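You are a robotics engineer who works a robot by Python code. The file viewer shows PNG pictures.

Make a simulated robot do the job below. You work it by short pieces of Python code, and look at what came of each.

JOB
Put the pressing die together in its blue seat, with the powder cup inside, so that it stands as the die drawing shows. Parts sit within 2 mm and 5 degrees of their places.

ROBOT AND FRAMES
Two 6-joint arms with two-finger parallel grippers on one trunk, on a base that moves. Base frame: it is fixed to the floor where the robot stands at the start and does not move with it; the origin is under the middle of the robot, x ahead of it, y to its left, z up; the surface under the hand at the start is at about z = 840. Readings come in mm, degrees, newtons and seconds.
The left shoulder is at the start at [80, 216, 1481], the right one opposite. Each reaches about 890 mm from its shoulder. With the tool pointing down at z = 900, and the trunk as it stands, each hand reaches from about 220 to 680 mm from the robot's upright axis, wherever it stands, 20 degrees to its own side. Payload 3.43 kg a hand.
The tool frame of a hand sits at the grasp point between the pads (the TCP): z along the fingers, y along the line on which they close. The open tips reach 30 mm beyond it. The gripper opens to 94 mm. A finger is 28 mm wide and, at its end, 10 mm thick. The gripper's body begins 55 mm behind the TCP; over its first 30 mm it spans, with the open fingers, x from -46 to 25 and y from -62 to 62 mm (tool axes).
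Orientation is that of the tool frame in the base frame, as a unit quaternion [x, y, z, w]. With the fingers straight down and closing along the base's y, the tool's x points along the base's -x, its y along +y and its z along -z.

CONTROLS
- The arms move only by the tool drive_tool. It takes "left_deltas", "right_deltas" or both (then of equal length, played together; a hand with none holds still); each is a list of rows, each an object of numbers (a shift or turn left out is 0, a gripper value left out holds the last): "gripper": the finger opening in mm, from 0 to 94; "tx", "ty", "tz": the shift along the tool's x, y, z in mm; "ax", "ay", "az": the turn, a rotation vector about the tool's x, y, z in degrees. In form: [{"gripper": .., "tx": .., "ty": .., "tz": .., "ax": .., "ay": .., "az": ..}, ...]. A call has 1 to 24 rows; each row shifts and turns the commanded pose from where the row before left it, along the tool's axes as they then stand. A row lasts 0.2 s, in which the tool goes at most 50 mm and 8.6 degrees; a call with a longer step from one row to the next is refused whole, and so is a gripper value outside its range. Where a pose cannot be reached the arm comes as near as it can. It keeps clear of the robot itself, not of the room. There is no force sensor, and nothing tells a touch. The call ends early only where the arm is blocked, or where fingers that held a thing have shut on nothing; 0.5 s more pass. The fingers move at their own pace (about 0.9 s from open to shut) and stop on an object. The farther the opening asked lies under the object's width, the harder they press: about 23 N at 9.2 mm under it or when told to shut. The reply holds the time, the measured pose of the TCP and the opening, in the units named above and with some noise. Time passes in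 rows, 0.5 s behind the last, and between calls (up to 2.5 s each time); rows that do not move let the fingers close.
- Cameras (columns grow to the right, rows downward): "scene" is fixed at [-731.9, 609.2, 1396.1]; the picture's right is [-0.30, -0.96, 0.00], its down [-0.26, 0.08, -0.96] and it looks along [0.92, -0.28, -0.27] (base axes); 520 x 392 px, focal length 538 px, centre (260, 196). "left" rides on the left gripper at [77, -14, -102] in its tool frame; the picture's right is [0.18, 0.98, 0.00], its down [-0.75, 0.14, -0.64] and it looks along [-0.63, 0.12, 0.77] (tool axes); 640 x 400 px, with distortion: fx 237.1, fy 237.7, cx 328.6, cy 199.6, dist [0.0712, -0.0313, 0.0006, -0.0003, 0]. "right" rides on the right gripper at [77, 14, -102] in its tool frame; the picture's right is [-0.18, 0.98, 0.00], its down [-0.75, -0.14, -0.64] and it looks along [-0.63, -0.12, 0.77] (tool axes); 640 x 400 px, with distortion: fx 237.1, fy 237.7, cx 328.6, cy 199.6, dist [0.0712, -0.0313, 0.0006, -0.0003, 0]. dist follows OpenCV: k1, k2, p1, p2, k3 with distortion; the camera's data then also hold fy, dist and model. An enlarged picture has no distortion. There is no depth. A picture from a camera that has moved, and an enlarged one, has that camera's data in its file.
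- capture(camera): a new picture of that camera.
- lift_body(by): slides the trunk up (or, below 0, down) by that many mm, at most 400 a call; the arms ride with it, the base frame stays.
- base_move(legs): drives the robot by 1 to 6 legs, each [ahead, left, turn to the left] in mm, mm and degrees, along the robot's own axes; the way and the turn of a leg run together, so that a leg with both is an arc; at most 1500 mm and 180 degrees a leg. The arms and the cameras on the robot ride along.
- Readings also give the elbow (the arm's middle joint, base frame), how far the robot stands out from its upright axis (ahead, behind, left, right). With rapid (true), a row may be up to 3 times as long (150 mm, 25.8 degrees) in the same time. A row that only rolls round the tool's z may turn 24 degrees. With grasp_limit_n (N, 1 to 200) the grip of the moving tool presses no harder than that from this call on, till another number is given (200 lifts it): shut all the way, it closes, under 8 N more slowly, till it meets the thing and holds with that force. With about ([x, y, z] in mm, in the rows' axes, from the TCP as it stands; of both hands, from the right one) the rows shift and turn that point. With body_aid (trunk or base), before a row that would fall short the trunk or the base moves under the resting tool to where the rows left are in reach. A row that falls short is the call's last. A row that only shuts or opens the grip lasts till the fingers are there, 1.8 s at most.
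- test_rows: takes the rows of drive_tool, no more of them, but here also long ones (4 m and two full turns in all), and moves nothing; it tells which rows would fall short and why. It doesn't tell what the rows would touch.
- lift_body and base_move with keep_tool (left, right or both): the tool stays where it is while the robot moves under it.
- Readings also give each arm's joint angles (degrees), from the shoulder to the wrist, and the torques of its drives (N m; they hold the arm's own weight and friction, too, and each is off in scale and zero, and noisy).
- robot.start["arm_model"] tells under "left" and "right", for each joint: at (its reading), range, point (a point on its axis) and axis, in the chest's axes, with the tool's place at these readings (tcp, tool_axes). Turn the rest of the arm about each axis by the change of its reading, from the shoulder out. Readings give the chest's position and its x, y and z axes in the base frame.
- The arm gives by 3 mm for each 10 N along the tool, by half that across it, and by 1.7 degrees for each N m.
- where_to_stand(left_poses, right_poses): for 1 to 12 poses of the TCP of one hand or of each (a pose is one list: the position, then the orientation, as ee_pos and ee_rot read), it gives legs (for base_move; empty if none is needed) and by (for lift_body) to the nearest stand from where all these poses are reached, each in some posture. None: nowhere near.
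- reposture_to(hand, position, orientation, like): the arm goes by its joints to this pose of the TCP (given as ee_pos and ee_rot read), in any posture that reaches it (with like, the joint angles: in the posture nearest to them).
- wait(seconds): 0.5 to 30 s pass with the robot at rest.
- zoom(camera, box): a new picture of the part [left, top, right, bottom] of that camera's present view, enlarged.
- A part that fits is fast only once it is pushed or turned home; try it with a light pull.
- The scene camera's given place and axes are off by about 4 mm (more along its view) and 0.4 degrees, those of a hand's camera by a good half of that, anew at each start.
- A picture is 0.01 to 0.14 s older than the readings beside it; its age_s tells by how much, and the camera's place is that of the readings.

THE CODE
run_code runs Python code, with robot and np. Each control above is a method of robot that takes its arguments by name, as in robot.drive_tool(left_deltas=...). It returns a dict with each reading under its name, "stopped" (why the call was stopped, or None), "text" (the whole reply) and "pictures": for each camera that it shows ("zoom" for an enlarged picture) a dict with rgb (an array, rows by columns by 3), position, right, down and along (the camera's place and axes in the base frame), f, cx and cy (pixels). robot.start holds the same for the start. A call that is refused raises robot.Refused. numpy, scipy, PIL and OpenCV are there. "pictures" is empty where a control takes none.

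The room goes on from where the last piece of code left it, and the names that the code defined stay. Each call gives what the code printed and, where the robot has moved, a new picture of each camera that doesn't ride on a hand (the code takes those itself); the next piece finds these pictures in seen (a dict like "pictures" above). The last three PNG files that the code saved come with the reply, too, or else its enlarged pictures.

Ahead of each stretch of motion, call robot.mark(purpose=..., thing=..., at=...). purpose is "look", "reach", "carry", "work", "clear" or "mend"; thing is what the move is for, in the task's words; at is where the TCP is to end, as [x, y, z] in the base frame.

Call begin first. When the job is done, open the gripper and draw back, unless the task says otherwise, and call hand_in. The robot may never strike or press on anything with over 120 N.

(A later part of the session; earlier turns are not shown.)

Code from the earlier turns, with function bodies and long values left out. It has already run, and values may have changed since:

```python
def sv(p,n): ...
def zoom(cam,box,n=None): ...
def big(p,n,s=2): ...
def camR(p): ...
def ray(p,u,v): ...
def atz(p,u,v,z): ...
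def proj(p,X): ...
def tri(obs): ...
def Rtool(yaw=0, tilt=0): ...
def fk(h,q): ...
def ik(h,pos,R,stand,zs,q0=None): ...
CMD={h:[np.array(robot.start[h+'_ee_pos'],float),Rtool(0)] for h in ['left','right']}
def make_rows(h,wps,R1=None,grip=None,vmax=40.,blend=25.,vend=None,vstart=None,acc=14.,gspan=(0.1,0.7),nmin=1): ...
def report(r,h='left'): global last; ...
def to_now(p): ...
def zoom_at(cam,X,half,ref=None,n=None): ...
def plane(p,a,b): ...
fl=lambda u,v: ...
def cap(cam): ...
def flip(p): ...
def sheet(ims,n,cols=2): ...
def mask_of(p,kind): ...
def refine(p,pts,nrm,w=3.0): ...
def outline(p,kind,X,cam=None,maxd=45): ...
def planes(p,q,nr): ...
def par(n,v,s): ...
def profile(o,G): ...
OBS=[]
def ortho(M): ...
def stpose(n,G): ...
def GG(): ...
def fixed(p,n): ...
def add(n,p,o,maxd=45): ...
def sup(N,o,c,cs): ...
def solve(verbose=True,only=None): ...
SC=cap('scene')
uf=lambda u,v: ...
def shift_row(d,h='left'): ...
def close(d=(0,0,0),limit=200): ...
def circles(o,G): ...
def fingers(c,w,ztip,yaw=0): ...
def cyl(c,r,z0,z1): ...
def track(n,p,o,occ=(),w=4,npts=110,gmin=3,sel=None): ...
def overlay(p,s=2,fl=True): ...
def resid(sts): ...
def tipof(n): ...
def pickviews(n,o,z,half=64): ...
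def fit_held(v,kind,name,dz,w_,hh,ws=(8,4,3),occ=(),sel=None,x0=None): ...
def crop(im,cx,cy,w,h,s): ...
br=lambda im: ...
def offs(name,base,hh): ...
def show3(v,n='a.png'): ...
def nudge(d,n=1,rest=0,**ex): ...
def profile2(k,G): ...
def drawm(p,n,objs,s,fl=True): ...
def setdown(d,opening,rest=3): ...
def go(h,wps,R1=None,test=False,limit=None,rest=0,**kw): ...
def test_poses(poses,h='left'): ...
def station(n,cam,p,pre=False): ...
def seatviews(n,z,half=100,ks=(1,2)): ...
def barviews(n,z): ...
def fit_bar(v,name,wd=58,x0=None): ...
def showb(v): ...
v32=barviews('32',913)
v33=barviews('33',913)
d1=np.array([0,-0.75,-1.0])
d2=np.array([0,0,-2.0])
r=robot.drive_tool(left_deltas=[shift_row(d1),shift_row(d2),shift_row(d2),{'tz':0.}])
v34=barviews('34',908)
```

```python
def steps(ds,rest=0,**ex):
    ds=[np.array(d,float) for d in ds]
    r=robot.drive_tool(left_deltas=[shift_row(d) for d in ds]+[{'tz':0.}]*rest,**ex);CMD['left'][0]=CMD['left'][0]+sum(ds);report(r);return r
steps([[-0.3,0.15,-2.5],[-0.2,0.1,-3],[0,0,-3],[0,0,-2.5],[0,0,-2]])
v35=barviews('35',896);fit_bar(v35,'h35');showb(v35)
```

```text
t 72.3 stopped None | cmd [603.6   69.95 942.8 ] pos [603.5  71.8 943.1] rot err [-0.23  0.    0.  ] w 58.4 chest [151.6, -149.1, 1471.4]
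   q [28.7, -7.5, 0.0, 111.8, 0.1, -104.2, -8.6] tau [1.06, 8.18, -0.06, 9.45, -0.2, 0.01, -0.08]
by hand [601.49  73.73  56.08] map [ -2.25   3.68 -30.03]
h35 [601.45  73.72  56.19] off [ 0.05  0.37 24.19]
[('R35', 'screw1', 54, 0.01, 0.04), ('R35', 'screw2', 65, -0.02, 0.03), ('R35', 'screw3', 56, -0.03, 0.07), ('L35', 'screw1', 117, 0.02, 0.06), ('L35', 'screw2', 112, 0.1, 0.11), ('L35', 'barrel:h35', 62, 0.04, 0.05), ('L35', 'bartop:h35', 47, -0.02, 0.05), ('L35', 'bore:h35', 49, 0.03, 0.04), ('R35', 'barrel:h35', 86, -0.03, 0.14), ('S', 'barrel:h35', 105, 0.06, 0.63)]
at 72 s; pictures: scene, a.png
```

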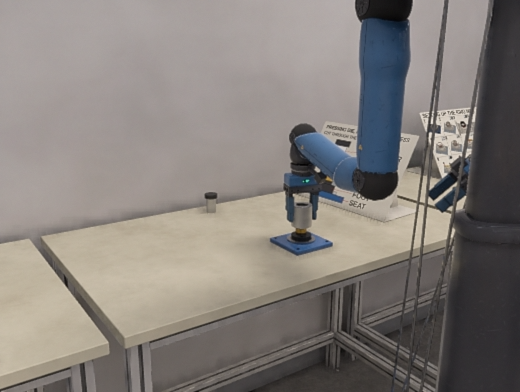

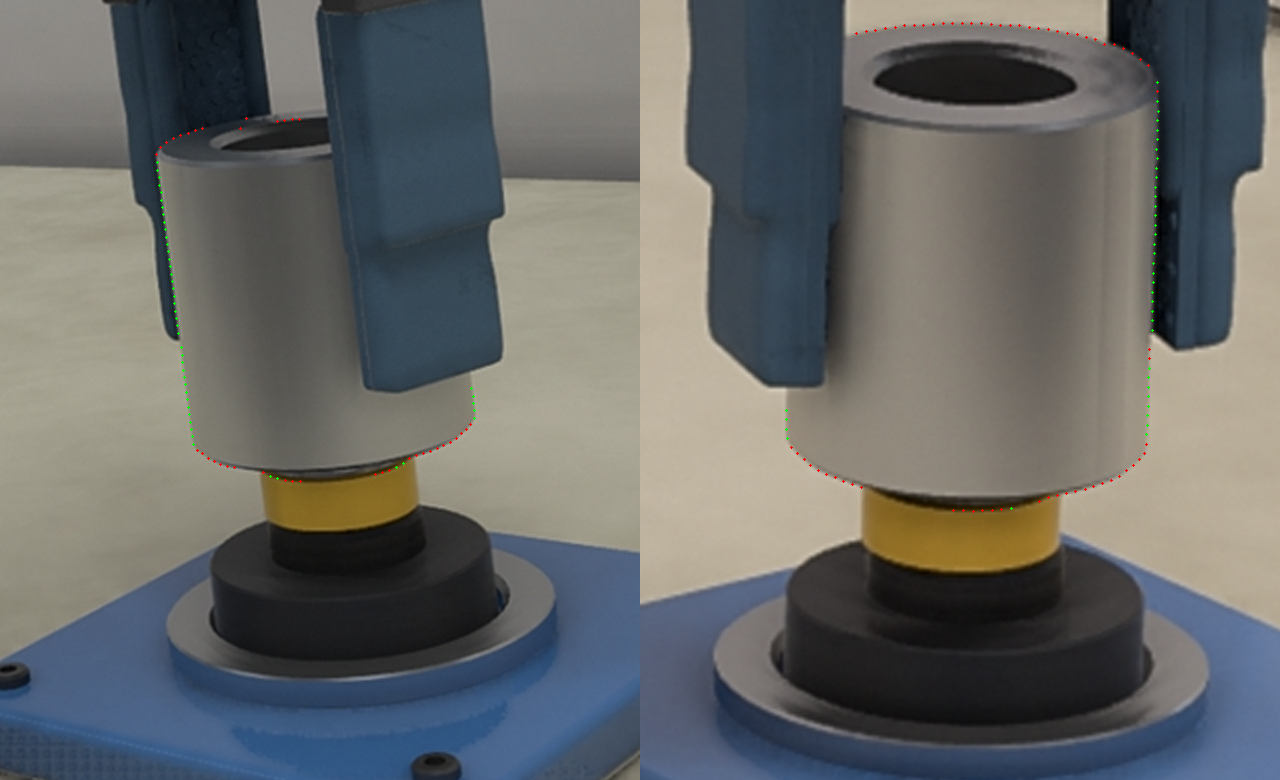

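```python
steps([[0,0,-2.5],[0,0,-3],[0,0,-3],[0,0,-3.5],[0,-0.1,-3],[0,-0.1,-3],[0,0,-2.5]])
v36=barviews('36',875);fit_bar(v36,'h36');showb(v36)
```

```text
t 74.0 stopped None | cmd [603.6   69.75 922.3 ] pos [603.2  71.9 923.7] rot err [-0.23 -0.11  0.11] w 58.4 chest [151.6, -149.1, 1471.5]
   q [28.6, -7.9, 0.0, 108.6, 0.1, -100.6, -8.4] tau [0.86, 8.5, -0.18, 9.39, -0.25, -0.01, -0.12]
by hand [601.09  72.76  36.35] map [ -2.65   2.91 -29.27]
h36 [601.01  72.75  36.53] off [-0.39 -0.6   4.53]
[('R36', 'screw1', 52, 0.01, 0.04), ('R36', 'screw2', 53, -0.02, 0.03), ('R36', 'screw3', 54, -0.03, 0.06), ('L36', 'screw1', 88, 0.05, 0.08), ('L36', 'screw2', 82, 0.11, 0.12), ('L36', 'barrel:h36', 61, 0.07, 0.08), ('L36', 'bartop:h36', 47, 0.02, 0.1), ('L36', 'bore:h36', 52, 0.06, 0.06), ('R36', 'barrel:h36', 67, -0.1, 0.13), ('S', 'barrel:h36', 101, 0.16, 0.56)]
at 74 s; pictures: scene, a.png
```

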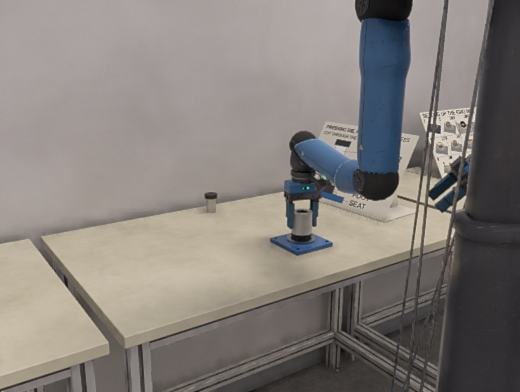

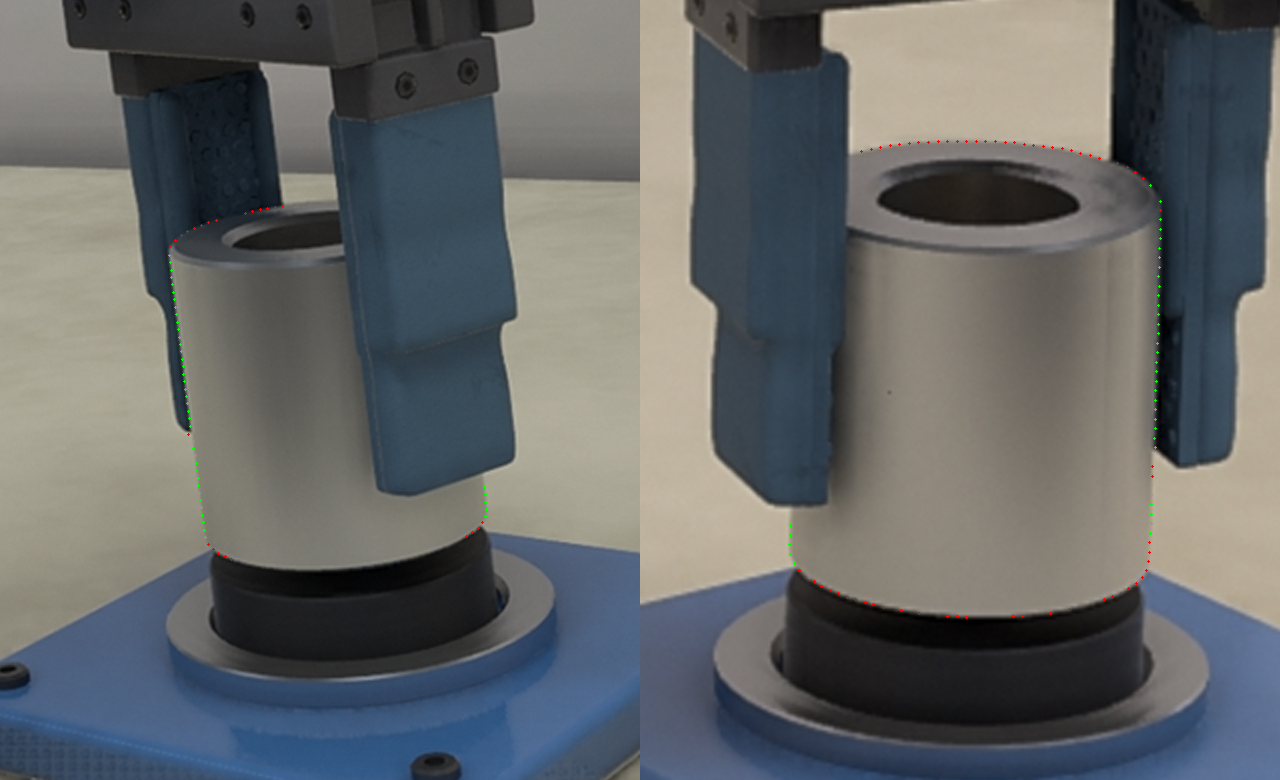

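```python
steps([[0.4,0.25,-1.8],[0.3,0.15,-1.8],[0,0,-1.9]],rest=1)
v37=barviews('37',871);fit_bar(v37,'h37');showb(v37);print('to seat',GG()['h37'][:2]-GG()['seat'])
```

```text
t 74.8 stopped None | cmd [604.3   70.15 916.8 ] pos [603.5  72.6 918.7] rot err [-0.23 -0.11  0.11] w 58.4 chest [151.4, -148.0, 1469.6]
   q [28.7, -7.8, 0.0, 107.5, 0.1, -99.7, -8.6] tau [0.85, 8.13, -0.2, 9.76, -0.23, 0.17, -0.05]
by hand [601.98  73.72  31.16] map [ -2.46   3.47 -28.95]
h37 [601.84  73.71  31.39] off [ 0.44  0.35 -0.61]
[('R37', 'screw1', 55, 0.02, 0.06), ('R37', 'screw2', 64, -0.02, 0.04), ('R37', 'screw3', 55, -0.02, 0.04), ('L37', 'screw1', 93, 0.05, 0.08), ('L37', 'screw2', 86, 0.11, 0.13), ('L37', 'barrel:h37', 62, 0.11, 0.11), ('L37', 'bartop:h37', 46, -0.05, 0.09), ('L37', 'bore:h37', 51, 0.05, 0.05), ('R37', 'barrel:h37', 69, -0.05, 0.09), ('S', 'barrel:h37', 99, 0.12, 0.49)]
to seat [-0.48  0.3 ]
at 75 s; pictures: scene, a.png
```

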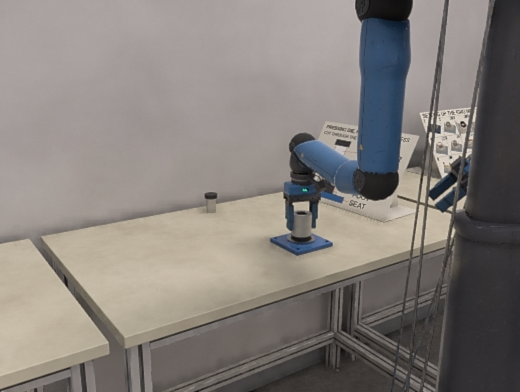

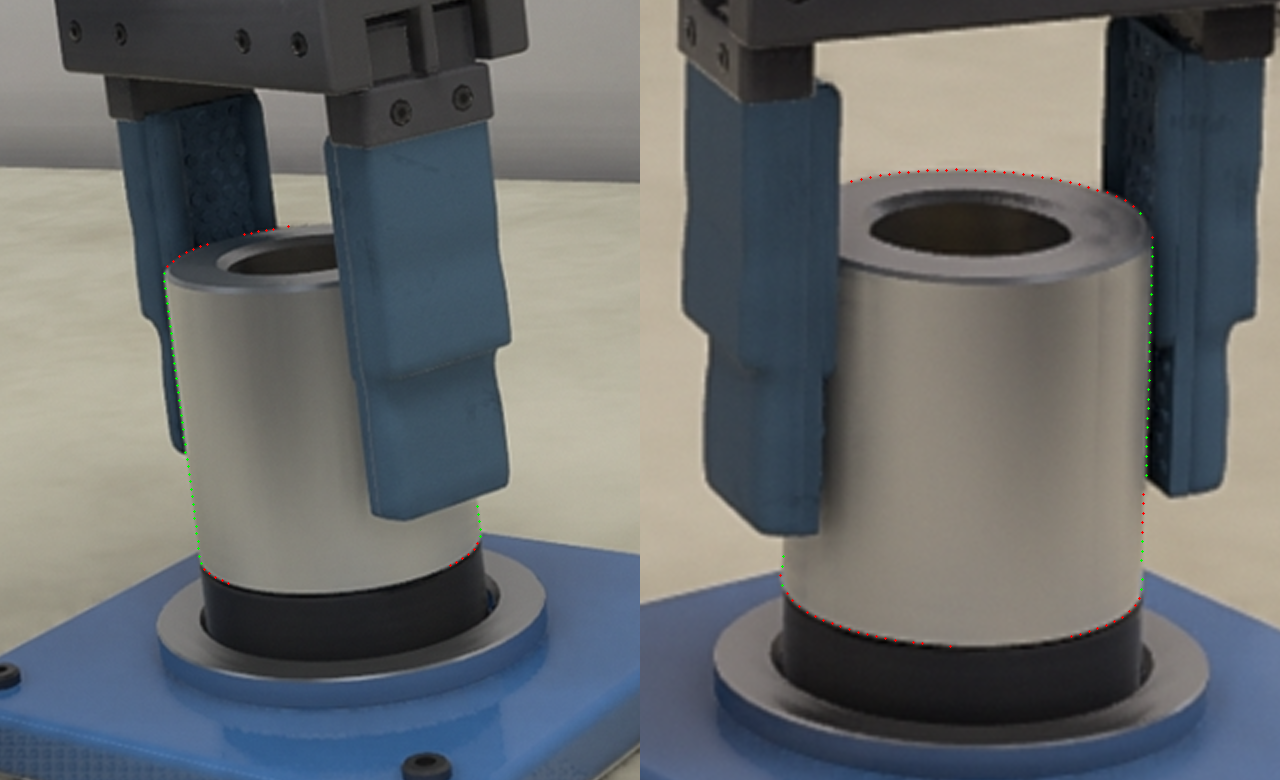

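```python
setdown([0,0,-1.2],78,rest=1)
v38=barviews('38',871);fit_bar(v38,'B',wd=78,x0=GG()['h37']);showb(v38);print('to seat',GG()['B'][:2]-GG()['seat'])
```

```text
t 75.9 stopped None | cmd [604.3   70.15 915.6 ] pos [604.   72.9 916.2] rot err [-0.11 -0.11  0.11] w 78.6 chest [151.8, -148.0, 1469.5]
   q [28.7, -7.8, 0.0, 107.0, 0.0, -99.2, -8.5] tau [0.79, 5.79, -0.02, 7.08, -0.18, -0.02, -0.09]
by hand [602.84  73.87  28.59] map [ -1.6    3.63 -30.33]
B [601.87  73.7   31.44] off [ 0.47  0.34 -0.56]
[('R38', 'screw1', 55, 0.03, 0.07), ('R38', 'screw2', 64, -0.03, 0.04), ('R38', 'screw3', 53, -0.02, 0.05), ('L38', 'screw1', 94, 0.05, 0.08), ('L38', 'screw2', 86, 0.07, 0.1), ('L38', 'barrel:B', 84, 0.11, 0.11), ('L38', 'bartop:B', 48, 0.01, 0.1), ('L38', 'bore:B', 47, 0.06, 0.06), ('R38', 'barrel:B', 71, -0.1, 0.17), ('S', 'barrel:B', 158, -0.12, 0.35)]
to seat [-0.45  0.29]
at 76 s; pictures: scene, a.png
```

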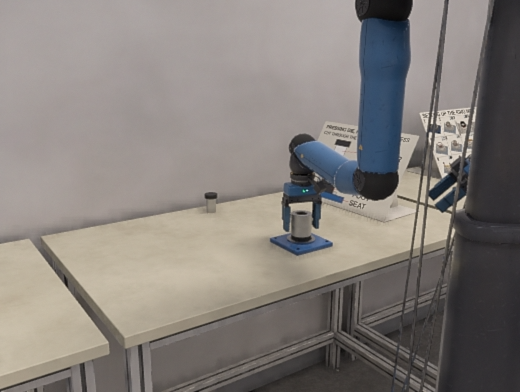

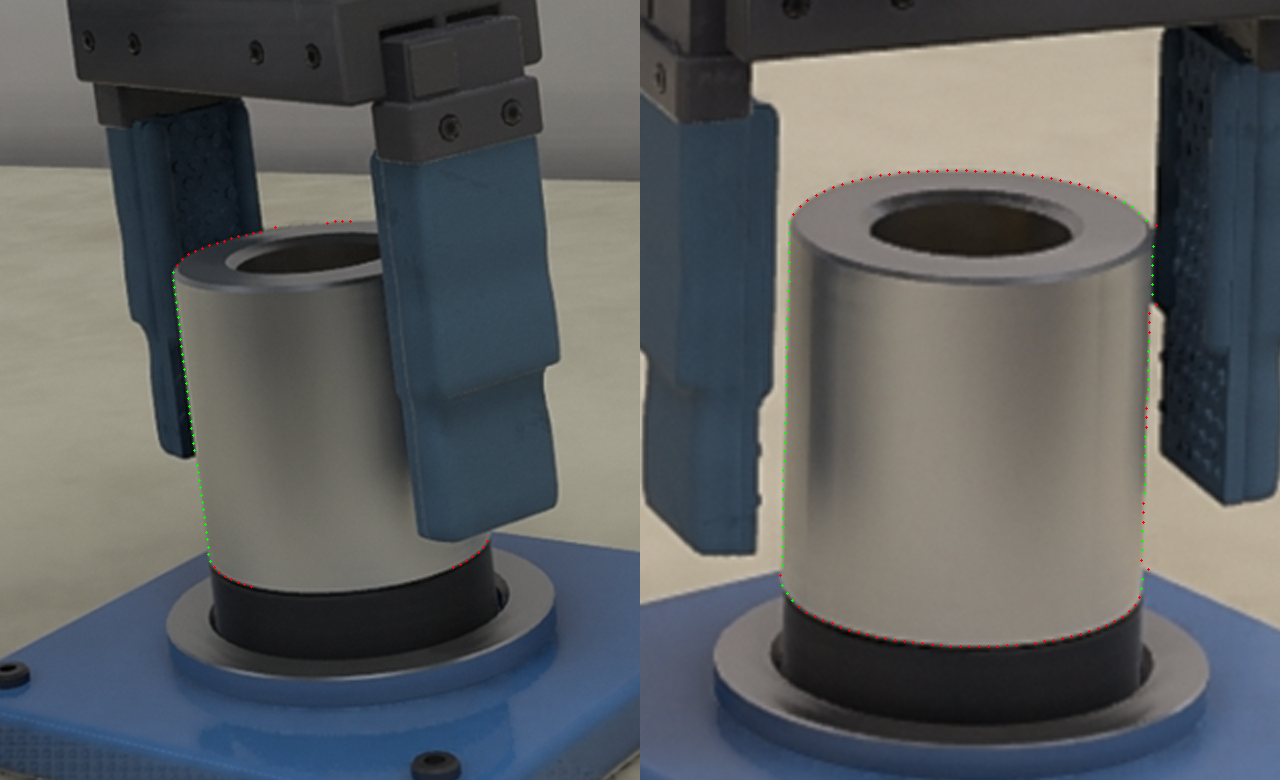

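```python
st=(257,-69,-20.2)
for p_ in [[968.6,254,914.7],[968.6,254,1035],[598.6,73.7,1035],[598.6,73.7,988]]: print(*ik('left',p_,Rtool(0,10),st,1470))
c=CMD['left'][0].copy();wps=[[c[0],c[1],1000],[862,171,985]];kw=dict(R1=Rtool(0,10),grip=72,gspan=(.6,1),vmax=40,acc=9,blend=[22])
rows,new=make_rows('left',wps,**kw)
r=go('left',wps,test=True,**kw)
assert 'every row' in r['text']
robot.mark(purpose='reach',thing='plunger',at=[970.,251.,915.5])
go('left',wps,**kw)
r=robot.base_move(legs=[[72.5,112.,0.]]);print(r['text'])
L39=cap('left');station('L39','left',L39);p39=zoom_at('left',[*GG()['plunger'],885],70,L39);add('L39',p39,'plunger',100)
R39=cap('right');station('R39','right',R39);r39=zoom_at('right',[602,74,875],70,R39)
for k in (1,2,3): add('R39',r39,'screw%d'%k,25)
solve(False,only=['s_L39','s_R39']);print('tip',tipof('L39'),GG()['plunger'],GG()['s_L39'],GG()['s_R39']);resid(['L39','R39'])
sheet([overlay(p39,1),flip(L39),overlay(r39,1),flip(R39)],'a.png')
```

```text
[ 35.92  34.75   0.    47.95   2.82 -73.1  -16.31] 0.0 [ 634.35  170.06 1193.6 ]
[ 35.91  33.57   0.    71.74   2.71 -95.67 -15.22] 0.0 [ 628.8   168.49 1188.76]
[   8.65  -28.94    0.    144.15   -2.06 -105.41   10.83] 0.0 [ 266.15  134.48 1135.12]
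[  8.65 -31.16   0.   136.62  -2.   -95.66  11.18] 0.0 [ 253.55  137.05 1140.9 ]
13 rows: every row is in reach
t 78.9 stopped None | cmd [862. 171. 985.] pos [861.4 173.7 987.1] rot err [0.   0.02 0.  ] w 72.3 chest [151.4, -148.1, 1469.6]
   q [35.7, 32.5, 0.0, 64.9, 2.6, -87.8, -15.6] tau [1.2, 17.48, -0.05, 7.38, -0.16, 0.22, -0.11]
t: 80.8
left_ee_pos: [966.6, 256.1, 986.3]
left_ee_rot: [0.0, 0.996, -0.002, 0.087]
left_width: 72.3
left_joint angles: [35.8, 32.3, 0.0, 65.2, 2.9, -87.7, -15.7]
left_joint torques: [0.95, 18.41, -0.06, 6.87, -0.04, 0.03, -0.07]
left_elbow: [619.2, 167.0, 1183.3]
right_ee_pos: [482.7, -136.8, 1025.7]
right_ee_rot: [-0.51, 0.771, 0.209, 0.319]
right_width: 94.0
right_joint angles: [-29.2, -30.0, 0.0, 132.4, 37.6, -77.5, -57.9]
right_joint torques: [-1.6, 0.31, 0.07, 6.05, 0.89, 0.34, 0.05]
right_elbow: [108.0, -320.7, 1137.5]
trunk travel left (down, up): [-802.0, 38.0]
robot x, y, heading: [254.7, -70.8, -20.0]
stands out: [595.0, 407.0, 601.0, 356.0]
chest position: [257.2, -66.3, 1469.6]
chest axes: [[0.9393, -0.3431, -0.0011], [0.3431, 0.9393, -0.0016], [0.0016, 0.0011, 1.0]]
tip [970.33 256.96 954.62] [971.98 254.06] [ 0.94  0.26 -1.42 -0.    0.02  0.  ] [ 0.72  1.4  -0.73 -0.07 -0.02  0.01]
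[('L39', 'plunger', 81, -0.06, 0.08), ('R39', 'screw1', 57, -0.03, 0.05), ('R39', 'screw2', 74, -0.07, 0.08), ('R39', 'screw3', 51, -0.03, 0.06)]
at 81 s; pictures: scene, a.png
```

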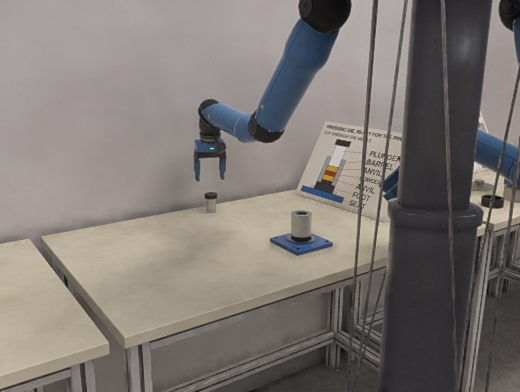

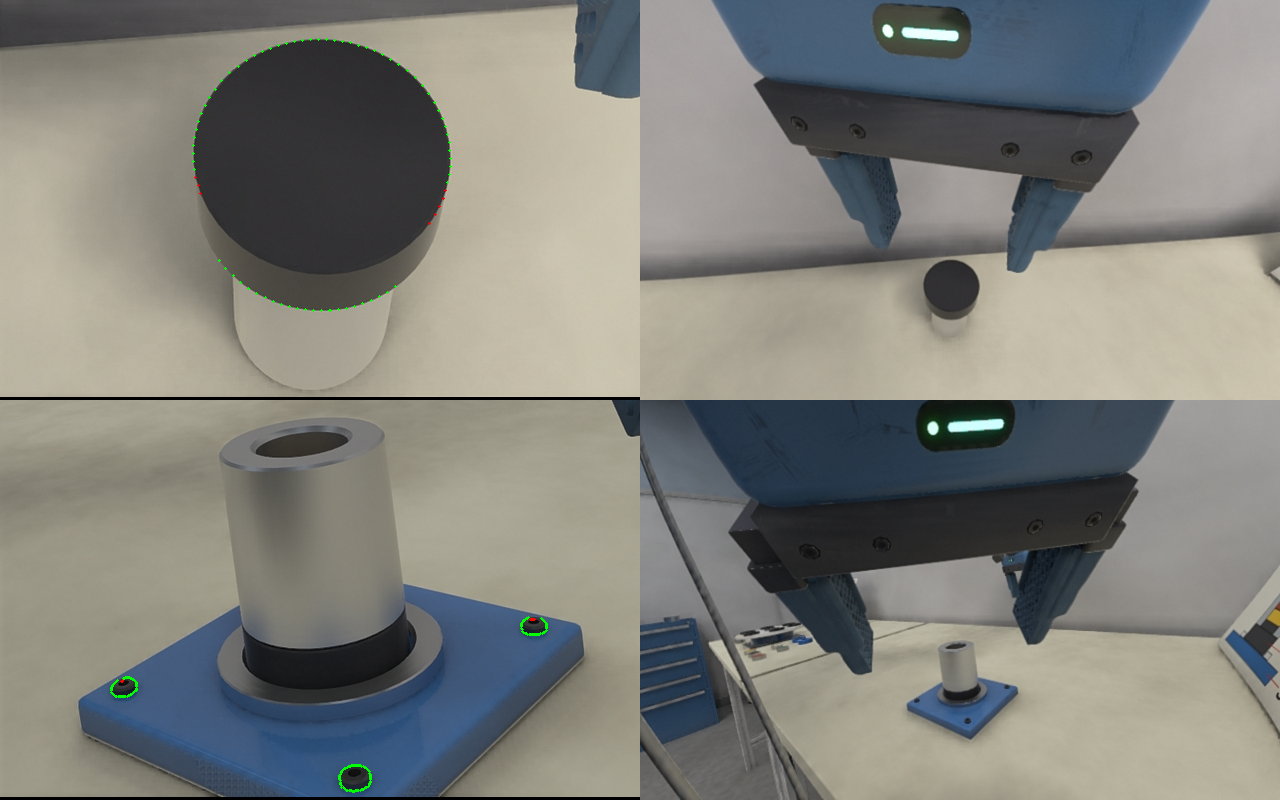

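```python
Rt=Rtool(0,10);CMD['left']=[tipof('L39')-Rt.apply([0,0,30]),Rt];t=np.array([968.7,254.2,914.7])
s=test_poses([(t,Rt),([965,252,1025],Rt),([680,80,1035],Rt),([598.6,73.7,1035],Rt),([598.6,73.7,986],Rt)]);print(s)
assert 'every row' in s
robot.mark(purpose='reach',thing='plunger',at=[float(x) for x in t])
go('left',[t],vmax=25,acc=8,vend=2.5)
par('r_sh',15.9,.5);par('PL0',[*GG()['plunger'],0],np.array([.01,.01,.01]))
def fit_pl_station(n,wd):
    L=cap('left');station(n,'left',L);p=zoom_at('left',[*GG()['plunger'],880],100,L);add(n,p,'plunger',100);solve(False,only=['s_'+n])
    for w in (5,3):
        tp=tipof(n);F=fingers(tp-[3,0,0],wd,tp[2]-2)
        track(n,p,'plunger',[F],w=w,gmin=2);track(n,p,'shaft:PL0',[F,cyl(GG()['PL0'],23,888,904)],w=w,gmin=1.5);solve(False,only=['s_'+n])
    print('tip',tipof(n),tipof(n)-GG()['PL0']);resid([n]);return p
p40=fit_pl_station('L40',72);s40=zoom_at('scene',[972,254,880],44,fixed(SC,'S'))
sheet([overlay(p40,1),s40],'a.png')
```

```text
every row is in reach
t 82.9 stopped None | cmd [968.7 254.2 914.7] pos [969.6 251.9 918.6] rot err [-0.1  -0.1  -0.12] w 72.3 chest [254.7, -69.2, 1470.4]
   q [35.5, 35.0, 0.0, 48.1, 2.9, -73.3, -16.1] tau [1.42, 18.63, -0.09, 6.81, -0.09, 0.1, -0.15]
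tip [972.93 253.15 888.1 ] [  0.95  -0.91 888.1 ]
[('L40', 'plunger', 110, 0.01, 0.05), ('L40', 'shaft:PL0', 51, -0.0, 0.05)]
at 83 s; pictures: scene, a.png
```

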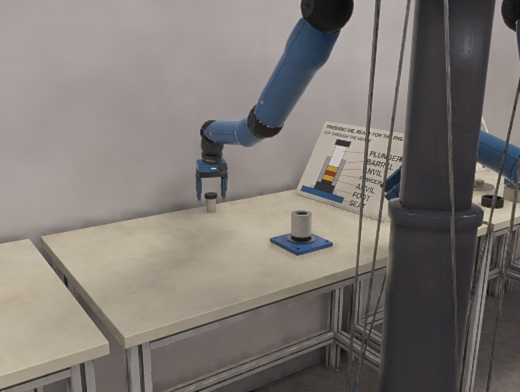

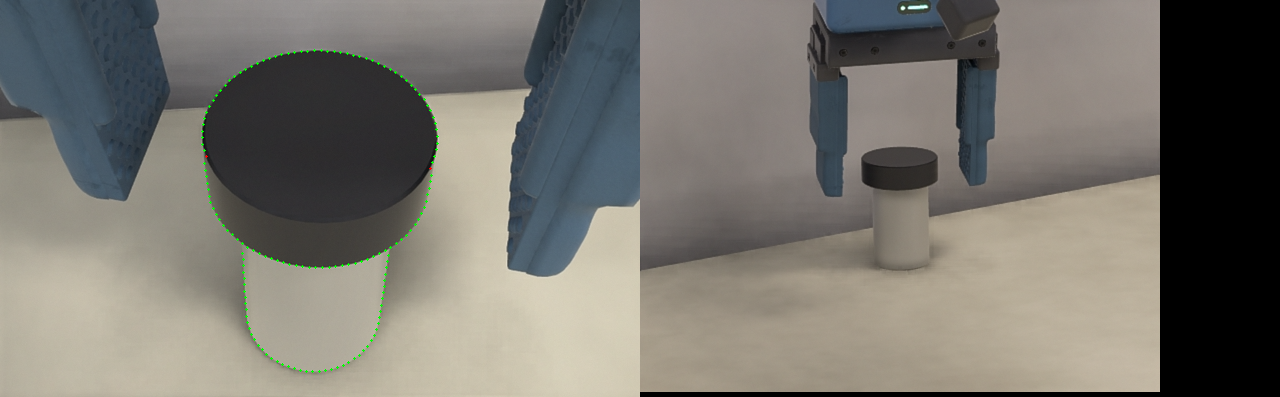

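```python
r=close((0.5,1.0,-2.0),limit=200)
assert 40<r['left_width']<46
p41=fit_pl_station('L41',43.5);dpl=tipof('L41')-GG()['PL0'];OBS[:]=[b for b in OBS if b['st']!='L41']
G=GG();tipt=np.array([*G['B'][:2],94+8])+dpl;t=CMD['left'][0]+(tipt-tipof('L41'));print(t)
robot.mark(purpose='carry',thing='plunger',at=[float(x) for x in t-[0,0,28]])
c=CMD['left'][0].copy();wps=[c+[0,0,95],[700,95,t[2]+22],[t[0],t[1],t[2]+22],t];kw=dict(vmax=38,acc=7,blend=[45,45,18],vend=2,rest=3)
r=go('left',wps,test=True,**kw);assert 'every row' in r['text']
go('left',wps,**kw)
def plviews(n,z):
    L=cap('left');R=cap('right');station('L'+n,'left',L);station('R'+n,'right',R);G=GG()
    v=dict(n=n,L=L,R=R,p=zoom_at('left',[598,74,z+25],115,L),s=zoom_at('scene',[602,74,925],44,fixed(SC,'S')),rz=zoom_at('right',[602,74,945],60,R),r=zoom_at('right',[602,74,870],70,R))
    for k in (1,2,3): add('R'+n,v['r'],'screw%d'%k,25)
    for k in (1,2): add('L'+n,zoom_at('left',[*circles('screw%d'%k,G)[0],855],54,L),'screw%d'%k,70)
    solve(False,only=['s_L'+n,'s_R'+n]);return v
def fit_pl(v,name,wd=43.5,x0=None):
    n=v['n'];G=GG();zt=G['zt'][0];B=G['B']
    for w in (4,2.5):
        tp=tipof('L'+n);h=tp-dpl if x0 is None else x0;occ=[fingers(tp-[3,0,0],wd,tp[2]-3),cyl(h,23,zt+h[2]+49,zt+h[2]+65),cyl(h,17,zt+h[2]-1,zt+h[2]+50)]
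        track('L'+n,v['p'],'bartop:B',occ,w=w,gmin=2);track('R'+n,v['rz'],'barrel:B',occ,w=w,gmin=2,npts=200,sel=lambda Q:(Q[:,2]<930)&(Q[:,2]>875));solve(False,only=['s_L'+n,'s_R'+n])
    tp=tipof('L'+n);par(name,tp-dpl if x0 is None else x0,5);print('by hand',tp-dpl,'map',tp-CMD['left'][0]-Rt.apply([0,0,30]))
    for w in (5,3,2.5):
        h=GG()[name];F=fingers(tp-[3,0,0],wd,tp[2]-3)
        for s,p in [('L'+n,v['p']),('R'+n,v['rz']),('S',v['s'])]:
            track(s,p,'plunger:'+name,[F],w=w,gmin=2)
            track(s,p,'shaft:'+name,[F,cyl(h,23,zt+h[2]+49,zt+h[2]+65),lambda X:(np.hypot(X[...,0]-B[0],X[...,1]-B[1])<29)&(X[...,2]<zt+95)],w=w,gmin=1.5)
        solve(False,only=[name])
    G=GG();print(name,G[name],'off',G[name]-[*B[:2],74]);resid(['L'+n,'R'+n,v['s']])
def showp(v): sheet([crop(overlay(v['rz'],2),640,400,640,780,1),crop(overlay(v['s'],3,False),780,480,640,780,1),crop(overlay(v['p'],2),640,400,640,780,1)],'a.png',3)
v42=plviews('42',941);fit_pl(v42,'h42');showp(v42)
```

```text
t 84.5 stopped None | cmd [969.2 255.2 912.7] pos [970.1 254.3 915.4] rot err [-0.1   0.02 -0.12] w 43.6 chest [255.1, -69.0, 1470.3]
   q [35.6, 35.4, 0.0, 46.9, 2.9, -72.6, -16.3] tau [0.81, 20.3, -0.17, 7.22, -0.1, 0.3, -0.11]
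tip [973.33 254.14 885.23] [  1.35   0.08 885.23]
[('L41', 'plunger', 86, 0.02, 0.04), ('L41', 'shaft:PL0', 51, -0.03, 0.04)]
[ 599.1    74.83 1014.7 ]
22 rows: every row is in reach
t 89.0 stopped None | cmd [ 599.1    74.83 1014.7 ] pos [ 597.8   73.8 1017.9] rot err [-0.1   0.02 -0.12] w 43.6 chest [254.9, -68.9, 1470.3]
   q [8.8, -29.7, 0.0, 141.2, -1.9, -101.6, 10.6] tau [0.96, 0.67, 0.05, 8.64, -0.25, 0.27, -0.08]
by hand [599.74  75.42 102.23] map [-3.21  0.66  2.3 ]
h42 [599.89  75.48 102.33] off [-1.98  1.78 28.33]
[('R42', 'screw1', 53, -0.01, 0.03), ('R42', 'screw2', 71, -0.05, 0.07), ('R42', 'screw3', 48, -0.0, 0.08), ('L42', 'screw1', 19, 0.0, 0.03), ('L42', 'screw2', 96, 0.09, 0.1), ('L42', 'bartop:B', 79, -0.02, 0.05), ('R42', 'barrel:B', 72, -0.06, 0.06), ('L42', 'plunger:h42', 87, 0.06, 0.12), ('L42', 'shaft:h42', 49, -0.14, 0.15), ('R42', 'plunger:h42', 30, -0.05, 0.06), ('R42', 'shaft:h42', 72, 0.06, 0.15), ('S', 'plunger:h42', 71, 0.11, 0.12), ('S', 'shaft:h42', 71, 0.2, 0.31)]
at 89 s; pictures: scene, a.png
```

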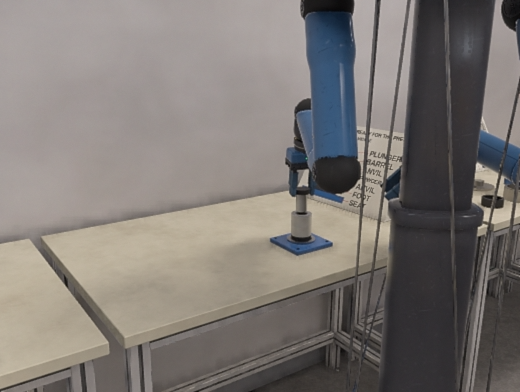

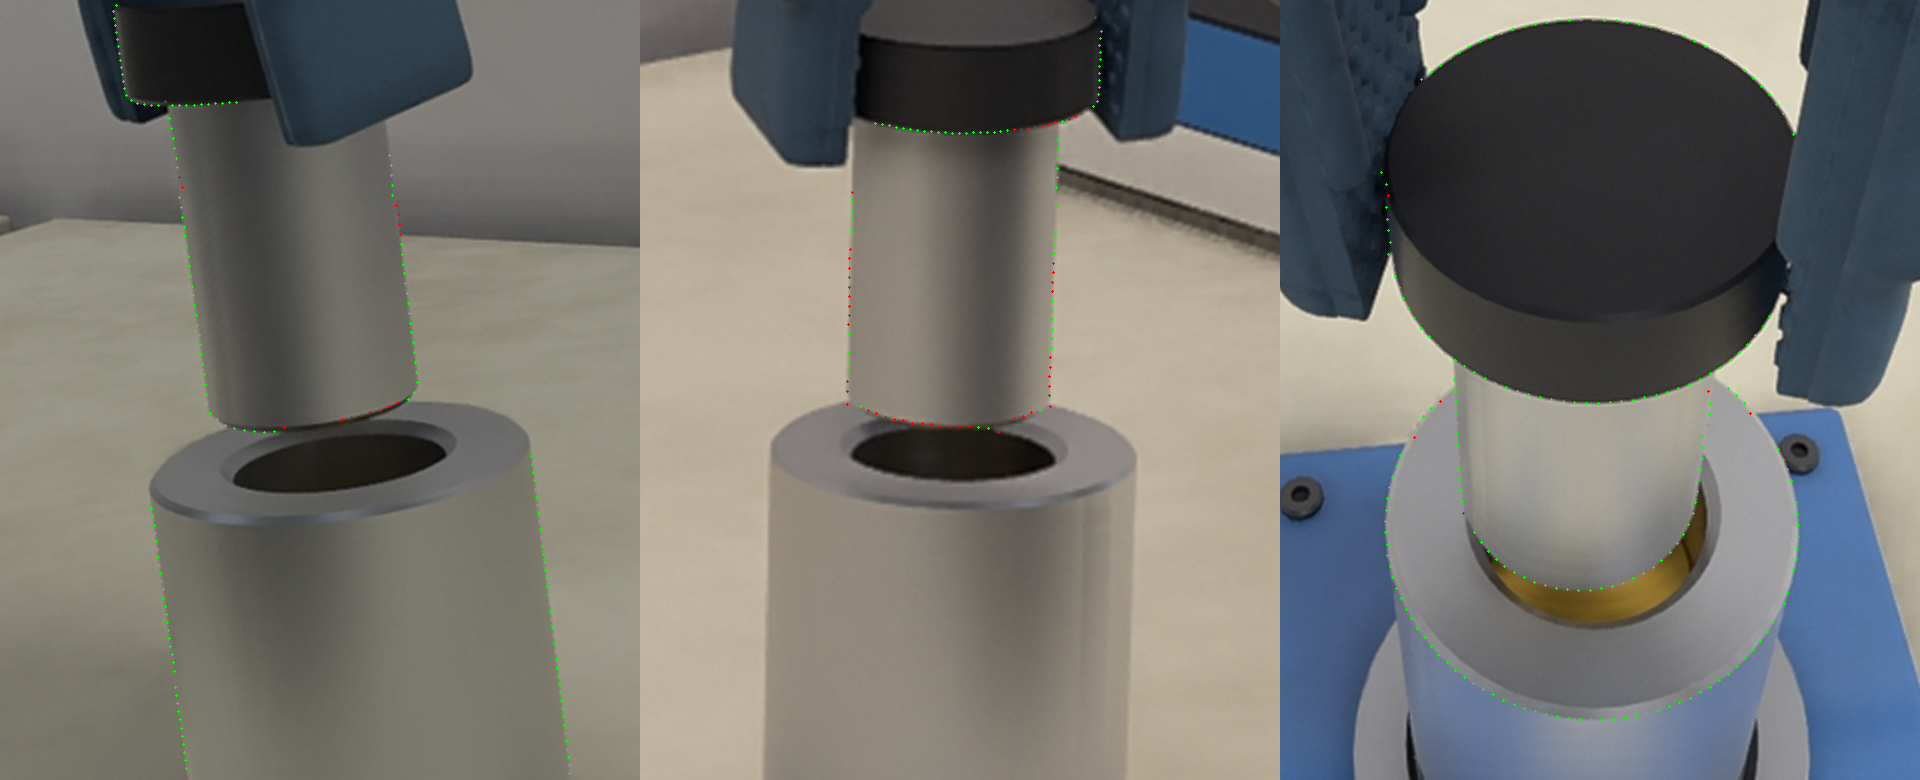

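```python
steps([[0.8,-0.7,-3],[0.7,-0.6,-3],[0.3,-0.3,-2.5]],rest=1)
v43=plviews('43',933);fit_pl(v43,'h43');showp(v43)
```

```text
t 90.3 stopped None | cmd [ 600.9    73.23 1006.2 ] pos [ 600.1   72.5 1008.6] rot err [-0.1   0.02 -0.12] w 43.6 chest [255.1, -69.0, 1470.3]
   q [8.4, -29.6, 0.0, 139.6, -1.9, -100.2, 11.0] tau [1.31, 0.06, -0.07, 9.01, -0.15, 0.44, -0.17]
none L43 screw1
by hand [602.74  73.6   94.15] map [-2.01  0.45  2.72]
h43 [603.08  73.69  93.96] off [ 1.21 -0.   19.96]
[('R43', 'screw1', 57, -0.02, 0.06), ('R43', 'screw2', 63, -0.06, 0.06), ('R43', 'screw3', 51, 0.0, 0.08), ('L43', 'screw2', 101, 0.07, 0.09), ('L43', 'bartop:B', 79, -0.01, 0.05), ('R43', 'barrel:B', 70, -0.06, 0.06), ('L43', 'plunger:h43', 79, -0.01, 0.08), ('L43', 'shaft:h43', 51, -0.16, 0.16), ('R43', 'plunger:h43', 36, -0.08, 0.08), ('R43', 'shaft:h43', 54, -0.08, 0.15), ('S', 'plunger:h43', 72, 0.06, 0.07), ('S', 'shaft:h43', 51, 0.08, 0.19)]
at 90 s; pictures: scene, a.png
```

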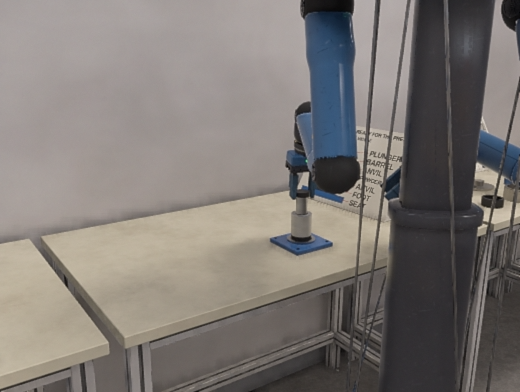

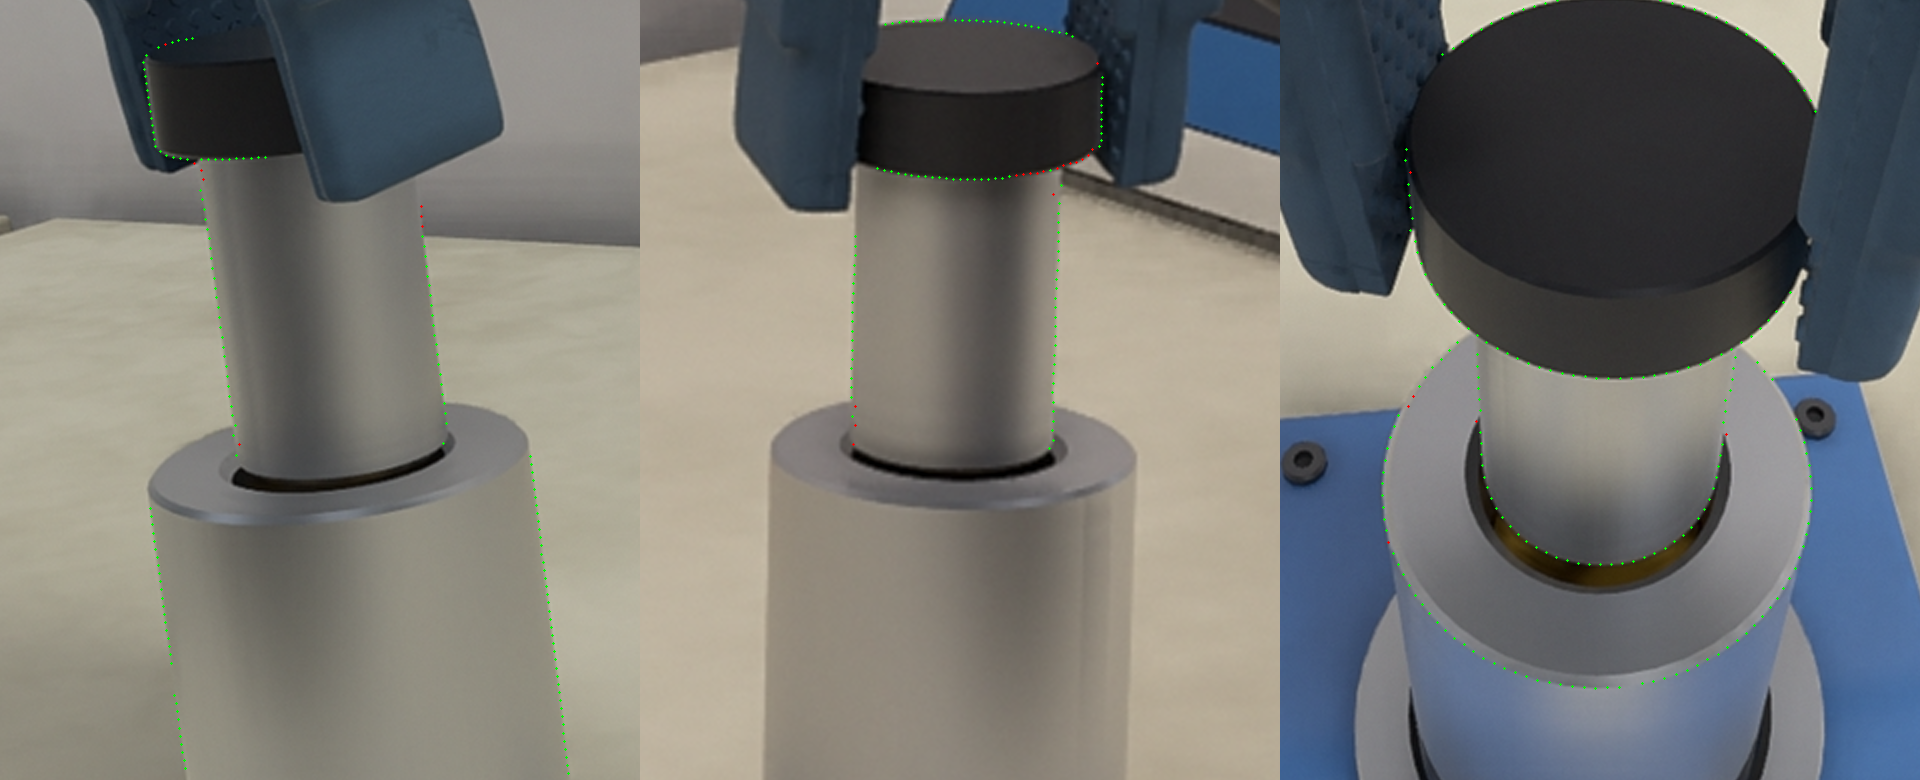

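```python
steps([[-0.5,0,-2],[-0.1,0,-3],[0,0,-4],[0,0,-4],[0,0,-3.5],[0,0,-2.2],[0,0,-1.3]],rest=1)
v44=plviews('44',913);fit_pl(v44,'h44');showp(v44)
```

```text
t 91.9 stopped None | cmd [600.3   73.23 986.2 ] pos [599.9  73.1 989.2] rot err [-0.22  0.13 -0.13] w 43.6 chest [254.7, -68.9, 1470.4]
   q [8.4, -30.3, 0.0, 136.3, -1.9, -96.2, 11.2] tau [1.21, 0.71, -0.13, 8.91, -0.35, 0.58, -0.09]
by hand [602.27  73.77  73.38] map [-1.89  0.61  1.96]
h44 [602.42  73.88  73.97] off [ 0.54  0.18 -0.03]
[('R44', 'screw1', 53, -0.02, 0.04), ('R44', 'screw2', 75, -0.06, 0.07), ('R44', 'screw3', 51, -0.01, 0.07), ('L44', 'screw1', 102, 0.01, 0.04), ('L44', 'screw2', 106, 0.11, 0.13), ('L44', 'bartop:B', 56, 0.0, 0.02), ('R44', 'barrel:B', 70, -0.07, 0.08), ('L44', 'plunger:h44', 72, -0.04, 0.31), ('R44', 'plunger:h44', 36, -0.04, 0.1), ('R44', 'shaft:h44', 24, 0.02, 0.1), ('S', 'plunger:h44', 69, 0.07, 0.19), ('S', 'shaft:h44', 23, -0.0, 0.08)]
at 92 s; pictures: scene, a.png
```

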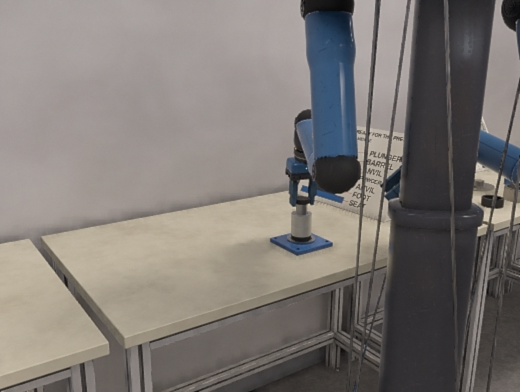

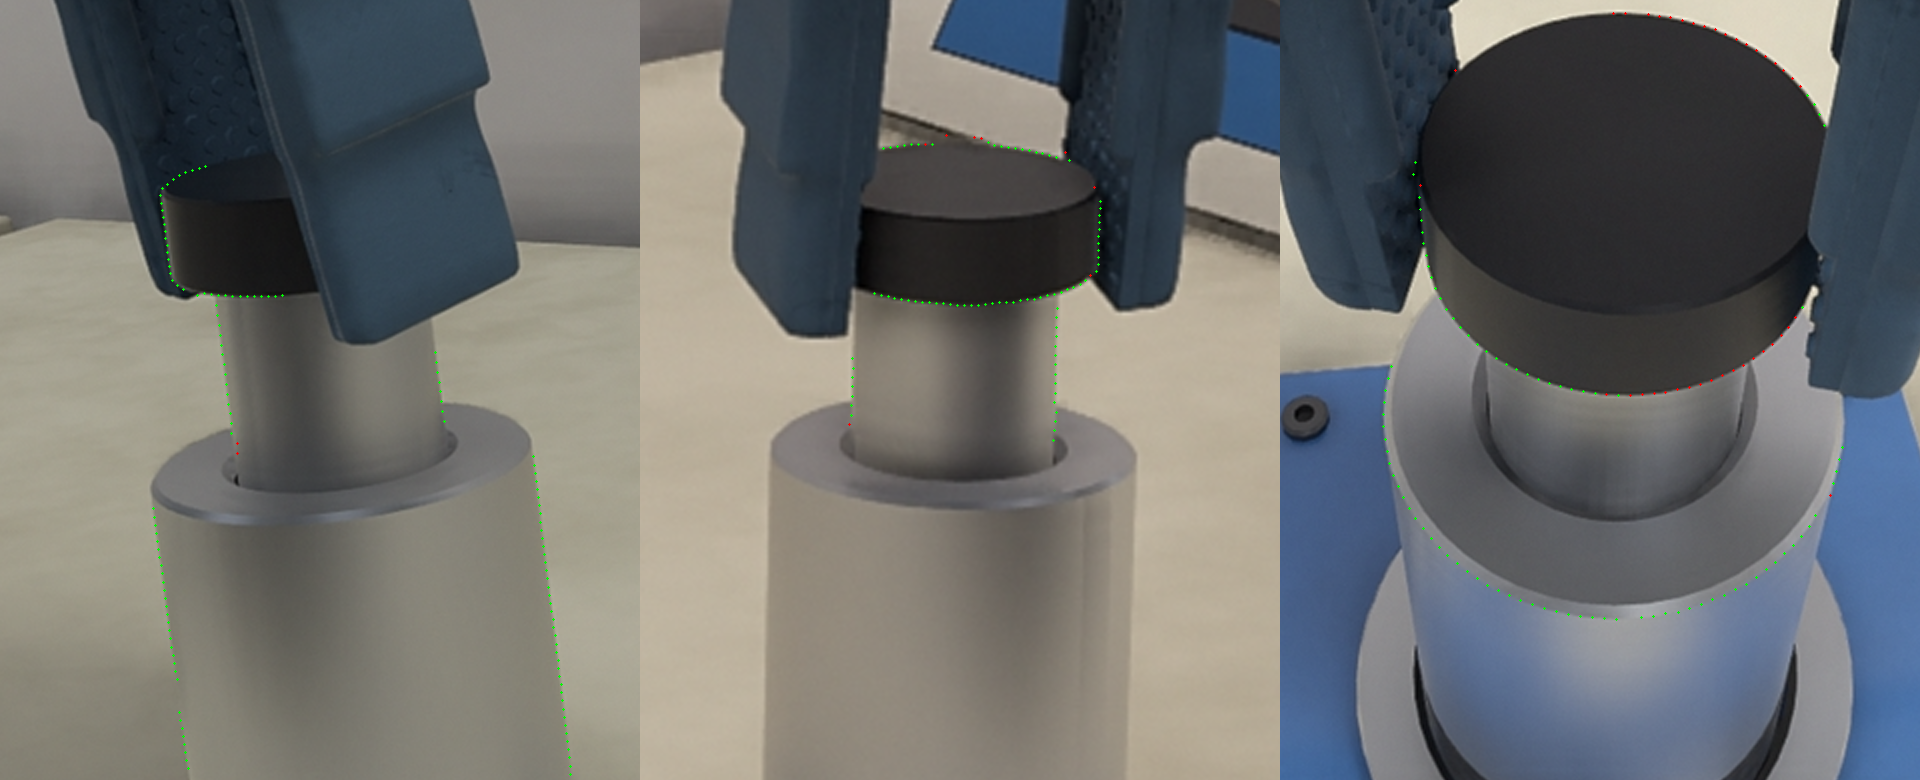

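```python
robot.mark(purpose='clear',thing='plunger',at=[680,110,1080])
r=robot.drive_tool(left_deltas=[dict(gripper=80.)]);report(r)
assert r['left_width']>74
c=CMD['left'][0].copy();wps=[c+[8,0,48],[690,110,1080]];kw=dict(vmax=30,acc=8,blend=[18])
r=go('left',wps,test=True,**kw)
if 'every row' in r['text']: go('left',wps,**kw)
R=cap('right');station('R45','right',R);L=cap('left')
ra=zoom_at('right',[602,74,870],70,R);rb=zoom_at('right',[602,74,940],60,R);sa=zoom_at('scene',[602,74,905],46,fixed(SC,'S'))
for k in (1,2,3): add('R45',ra,'screw%d'%k,25)
solve(False,only=['s_R45']);G=GG();zt=G['zt'][0]
par('Fe',G['F'],np.array([5,5,.05]));par('Be',G['B']+[0,0,.5],5);par('Pe',G['h44'],5)
for w in (4,3,2.5):
    G=GG()
    for n,p in [('R45',ra),('S',sa)]:
        track(n,p,'footbody:Fe',w=w,npts=300,sel=lambda Q:(Q[:,2]>zt+22)&(Q[:,2]<zt+31))
        track(n,p,'barrel:Be',[cyl(G['Pe'],17.5,zt+94,zt+130)],w=w,npts=200,gmin=2,sel=lambda Q:Q[:,2]>zt+35)
    for n,p in [('R45',rb),('S',sa)]:
        track(n,p,'plunger:Pe',w=w,gmin=2);track(n,p,'shaft:Pe',w=w,gmin=2,sel=lambda Q:(Q[:,2]>zt+97)&(Q[:,2]<zt+116))
    solve(False,only=['Fe','Be','Pe'])
G=GG()
for k in ['Fe','Be','Pe']: print(k,'off the seat axis',G[k][:2]-G['seat'],'underside over the table',round(G[k][2],2))
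resid(['R45',sa])
big(sa,'a.png');sheet([flip(zoom_at('right',[602,74,905],95,R)),flip(L)],'b.png')
```

```text
t 92.9 stopped None | cmd [600.3   73.23 986.2 ] pos [600.1  73.  989. ] rot err [-0.22  0.02 -0.13] w 79.4 chest [254.7, -69.1, 1470.4]
   q [8.4, -30.3, 0.0, 136.2, -1.9, -96.2, 11.2] tau [0.93, -0.89, -0.34, 6.81, -0.23, 0.14, -0.09]
8 rows: left hand would fall short: row 6, 7 (row 6: joint 5 at its end (1 is at the shoulder); short by 12.0 mm and 0.0 degrees; no clear posture reaches the last pose from here; it does with the base -200.0 mm ahead and 0.0 to the left; it does with the tool turned by [10.0, -11.0, 2.0] degrees about the base axes; with body_aid the robot looks for a place from which the rows are in reach)
Fe off the seat axis [-0.49  0.27] underside over the table 14.35
Be off the seat axis [-0.13  0.46] underside over the table 31.89
Pe off the seat axis [-0.09  0.55] underside over the table 73.61
[('R45', 'screw1', 50, -0.03, 0.04), ('R45', 'screw2', 75, -0.06, 0.07), ('R45', 'screw3', 50, -0.02, 0.04), ('R45', 'footbody:Fe', 26, -0.14, 0.14), ('R45', 'barrel:Be', 108, -0.04, 0.04), ('S', 'footbody:Fe', 28, 0.04, 0.05), ('S', 'barrel:Be', 113, 0.05, 0.06), ('R45', 'plunger:Pe', 77, -0.04, 0.05), ('R45', 'shaft:Pe', 23, 0.0, 0.06), ('S', 'plunger:Pe', 105, 0.06, 0.08), ('S', 'shaft:Pe', 24, -0.01, 0.04)]
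at 93 s; pictures: scene, a.png, b.png
```

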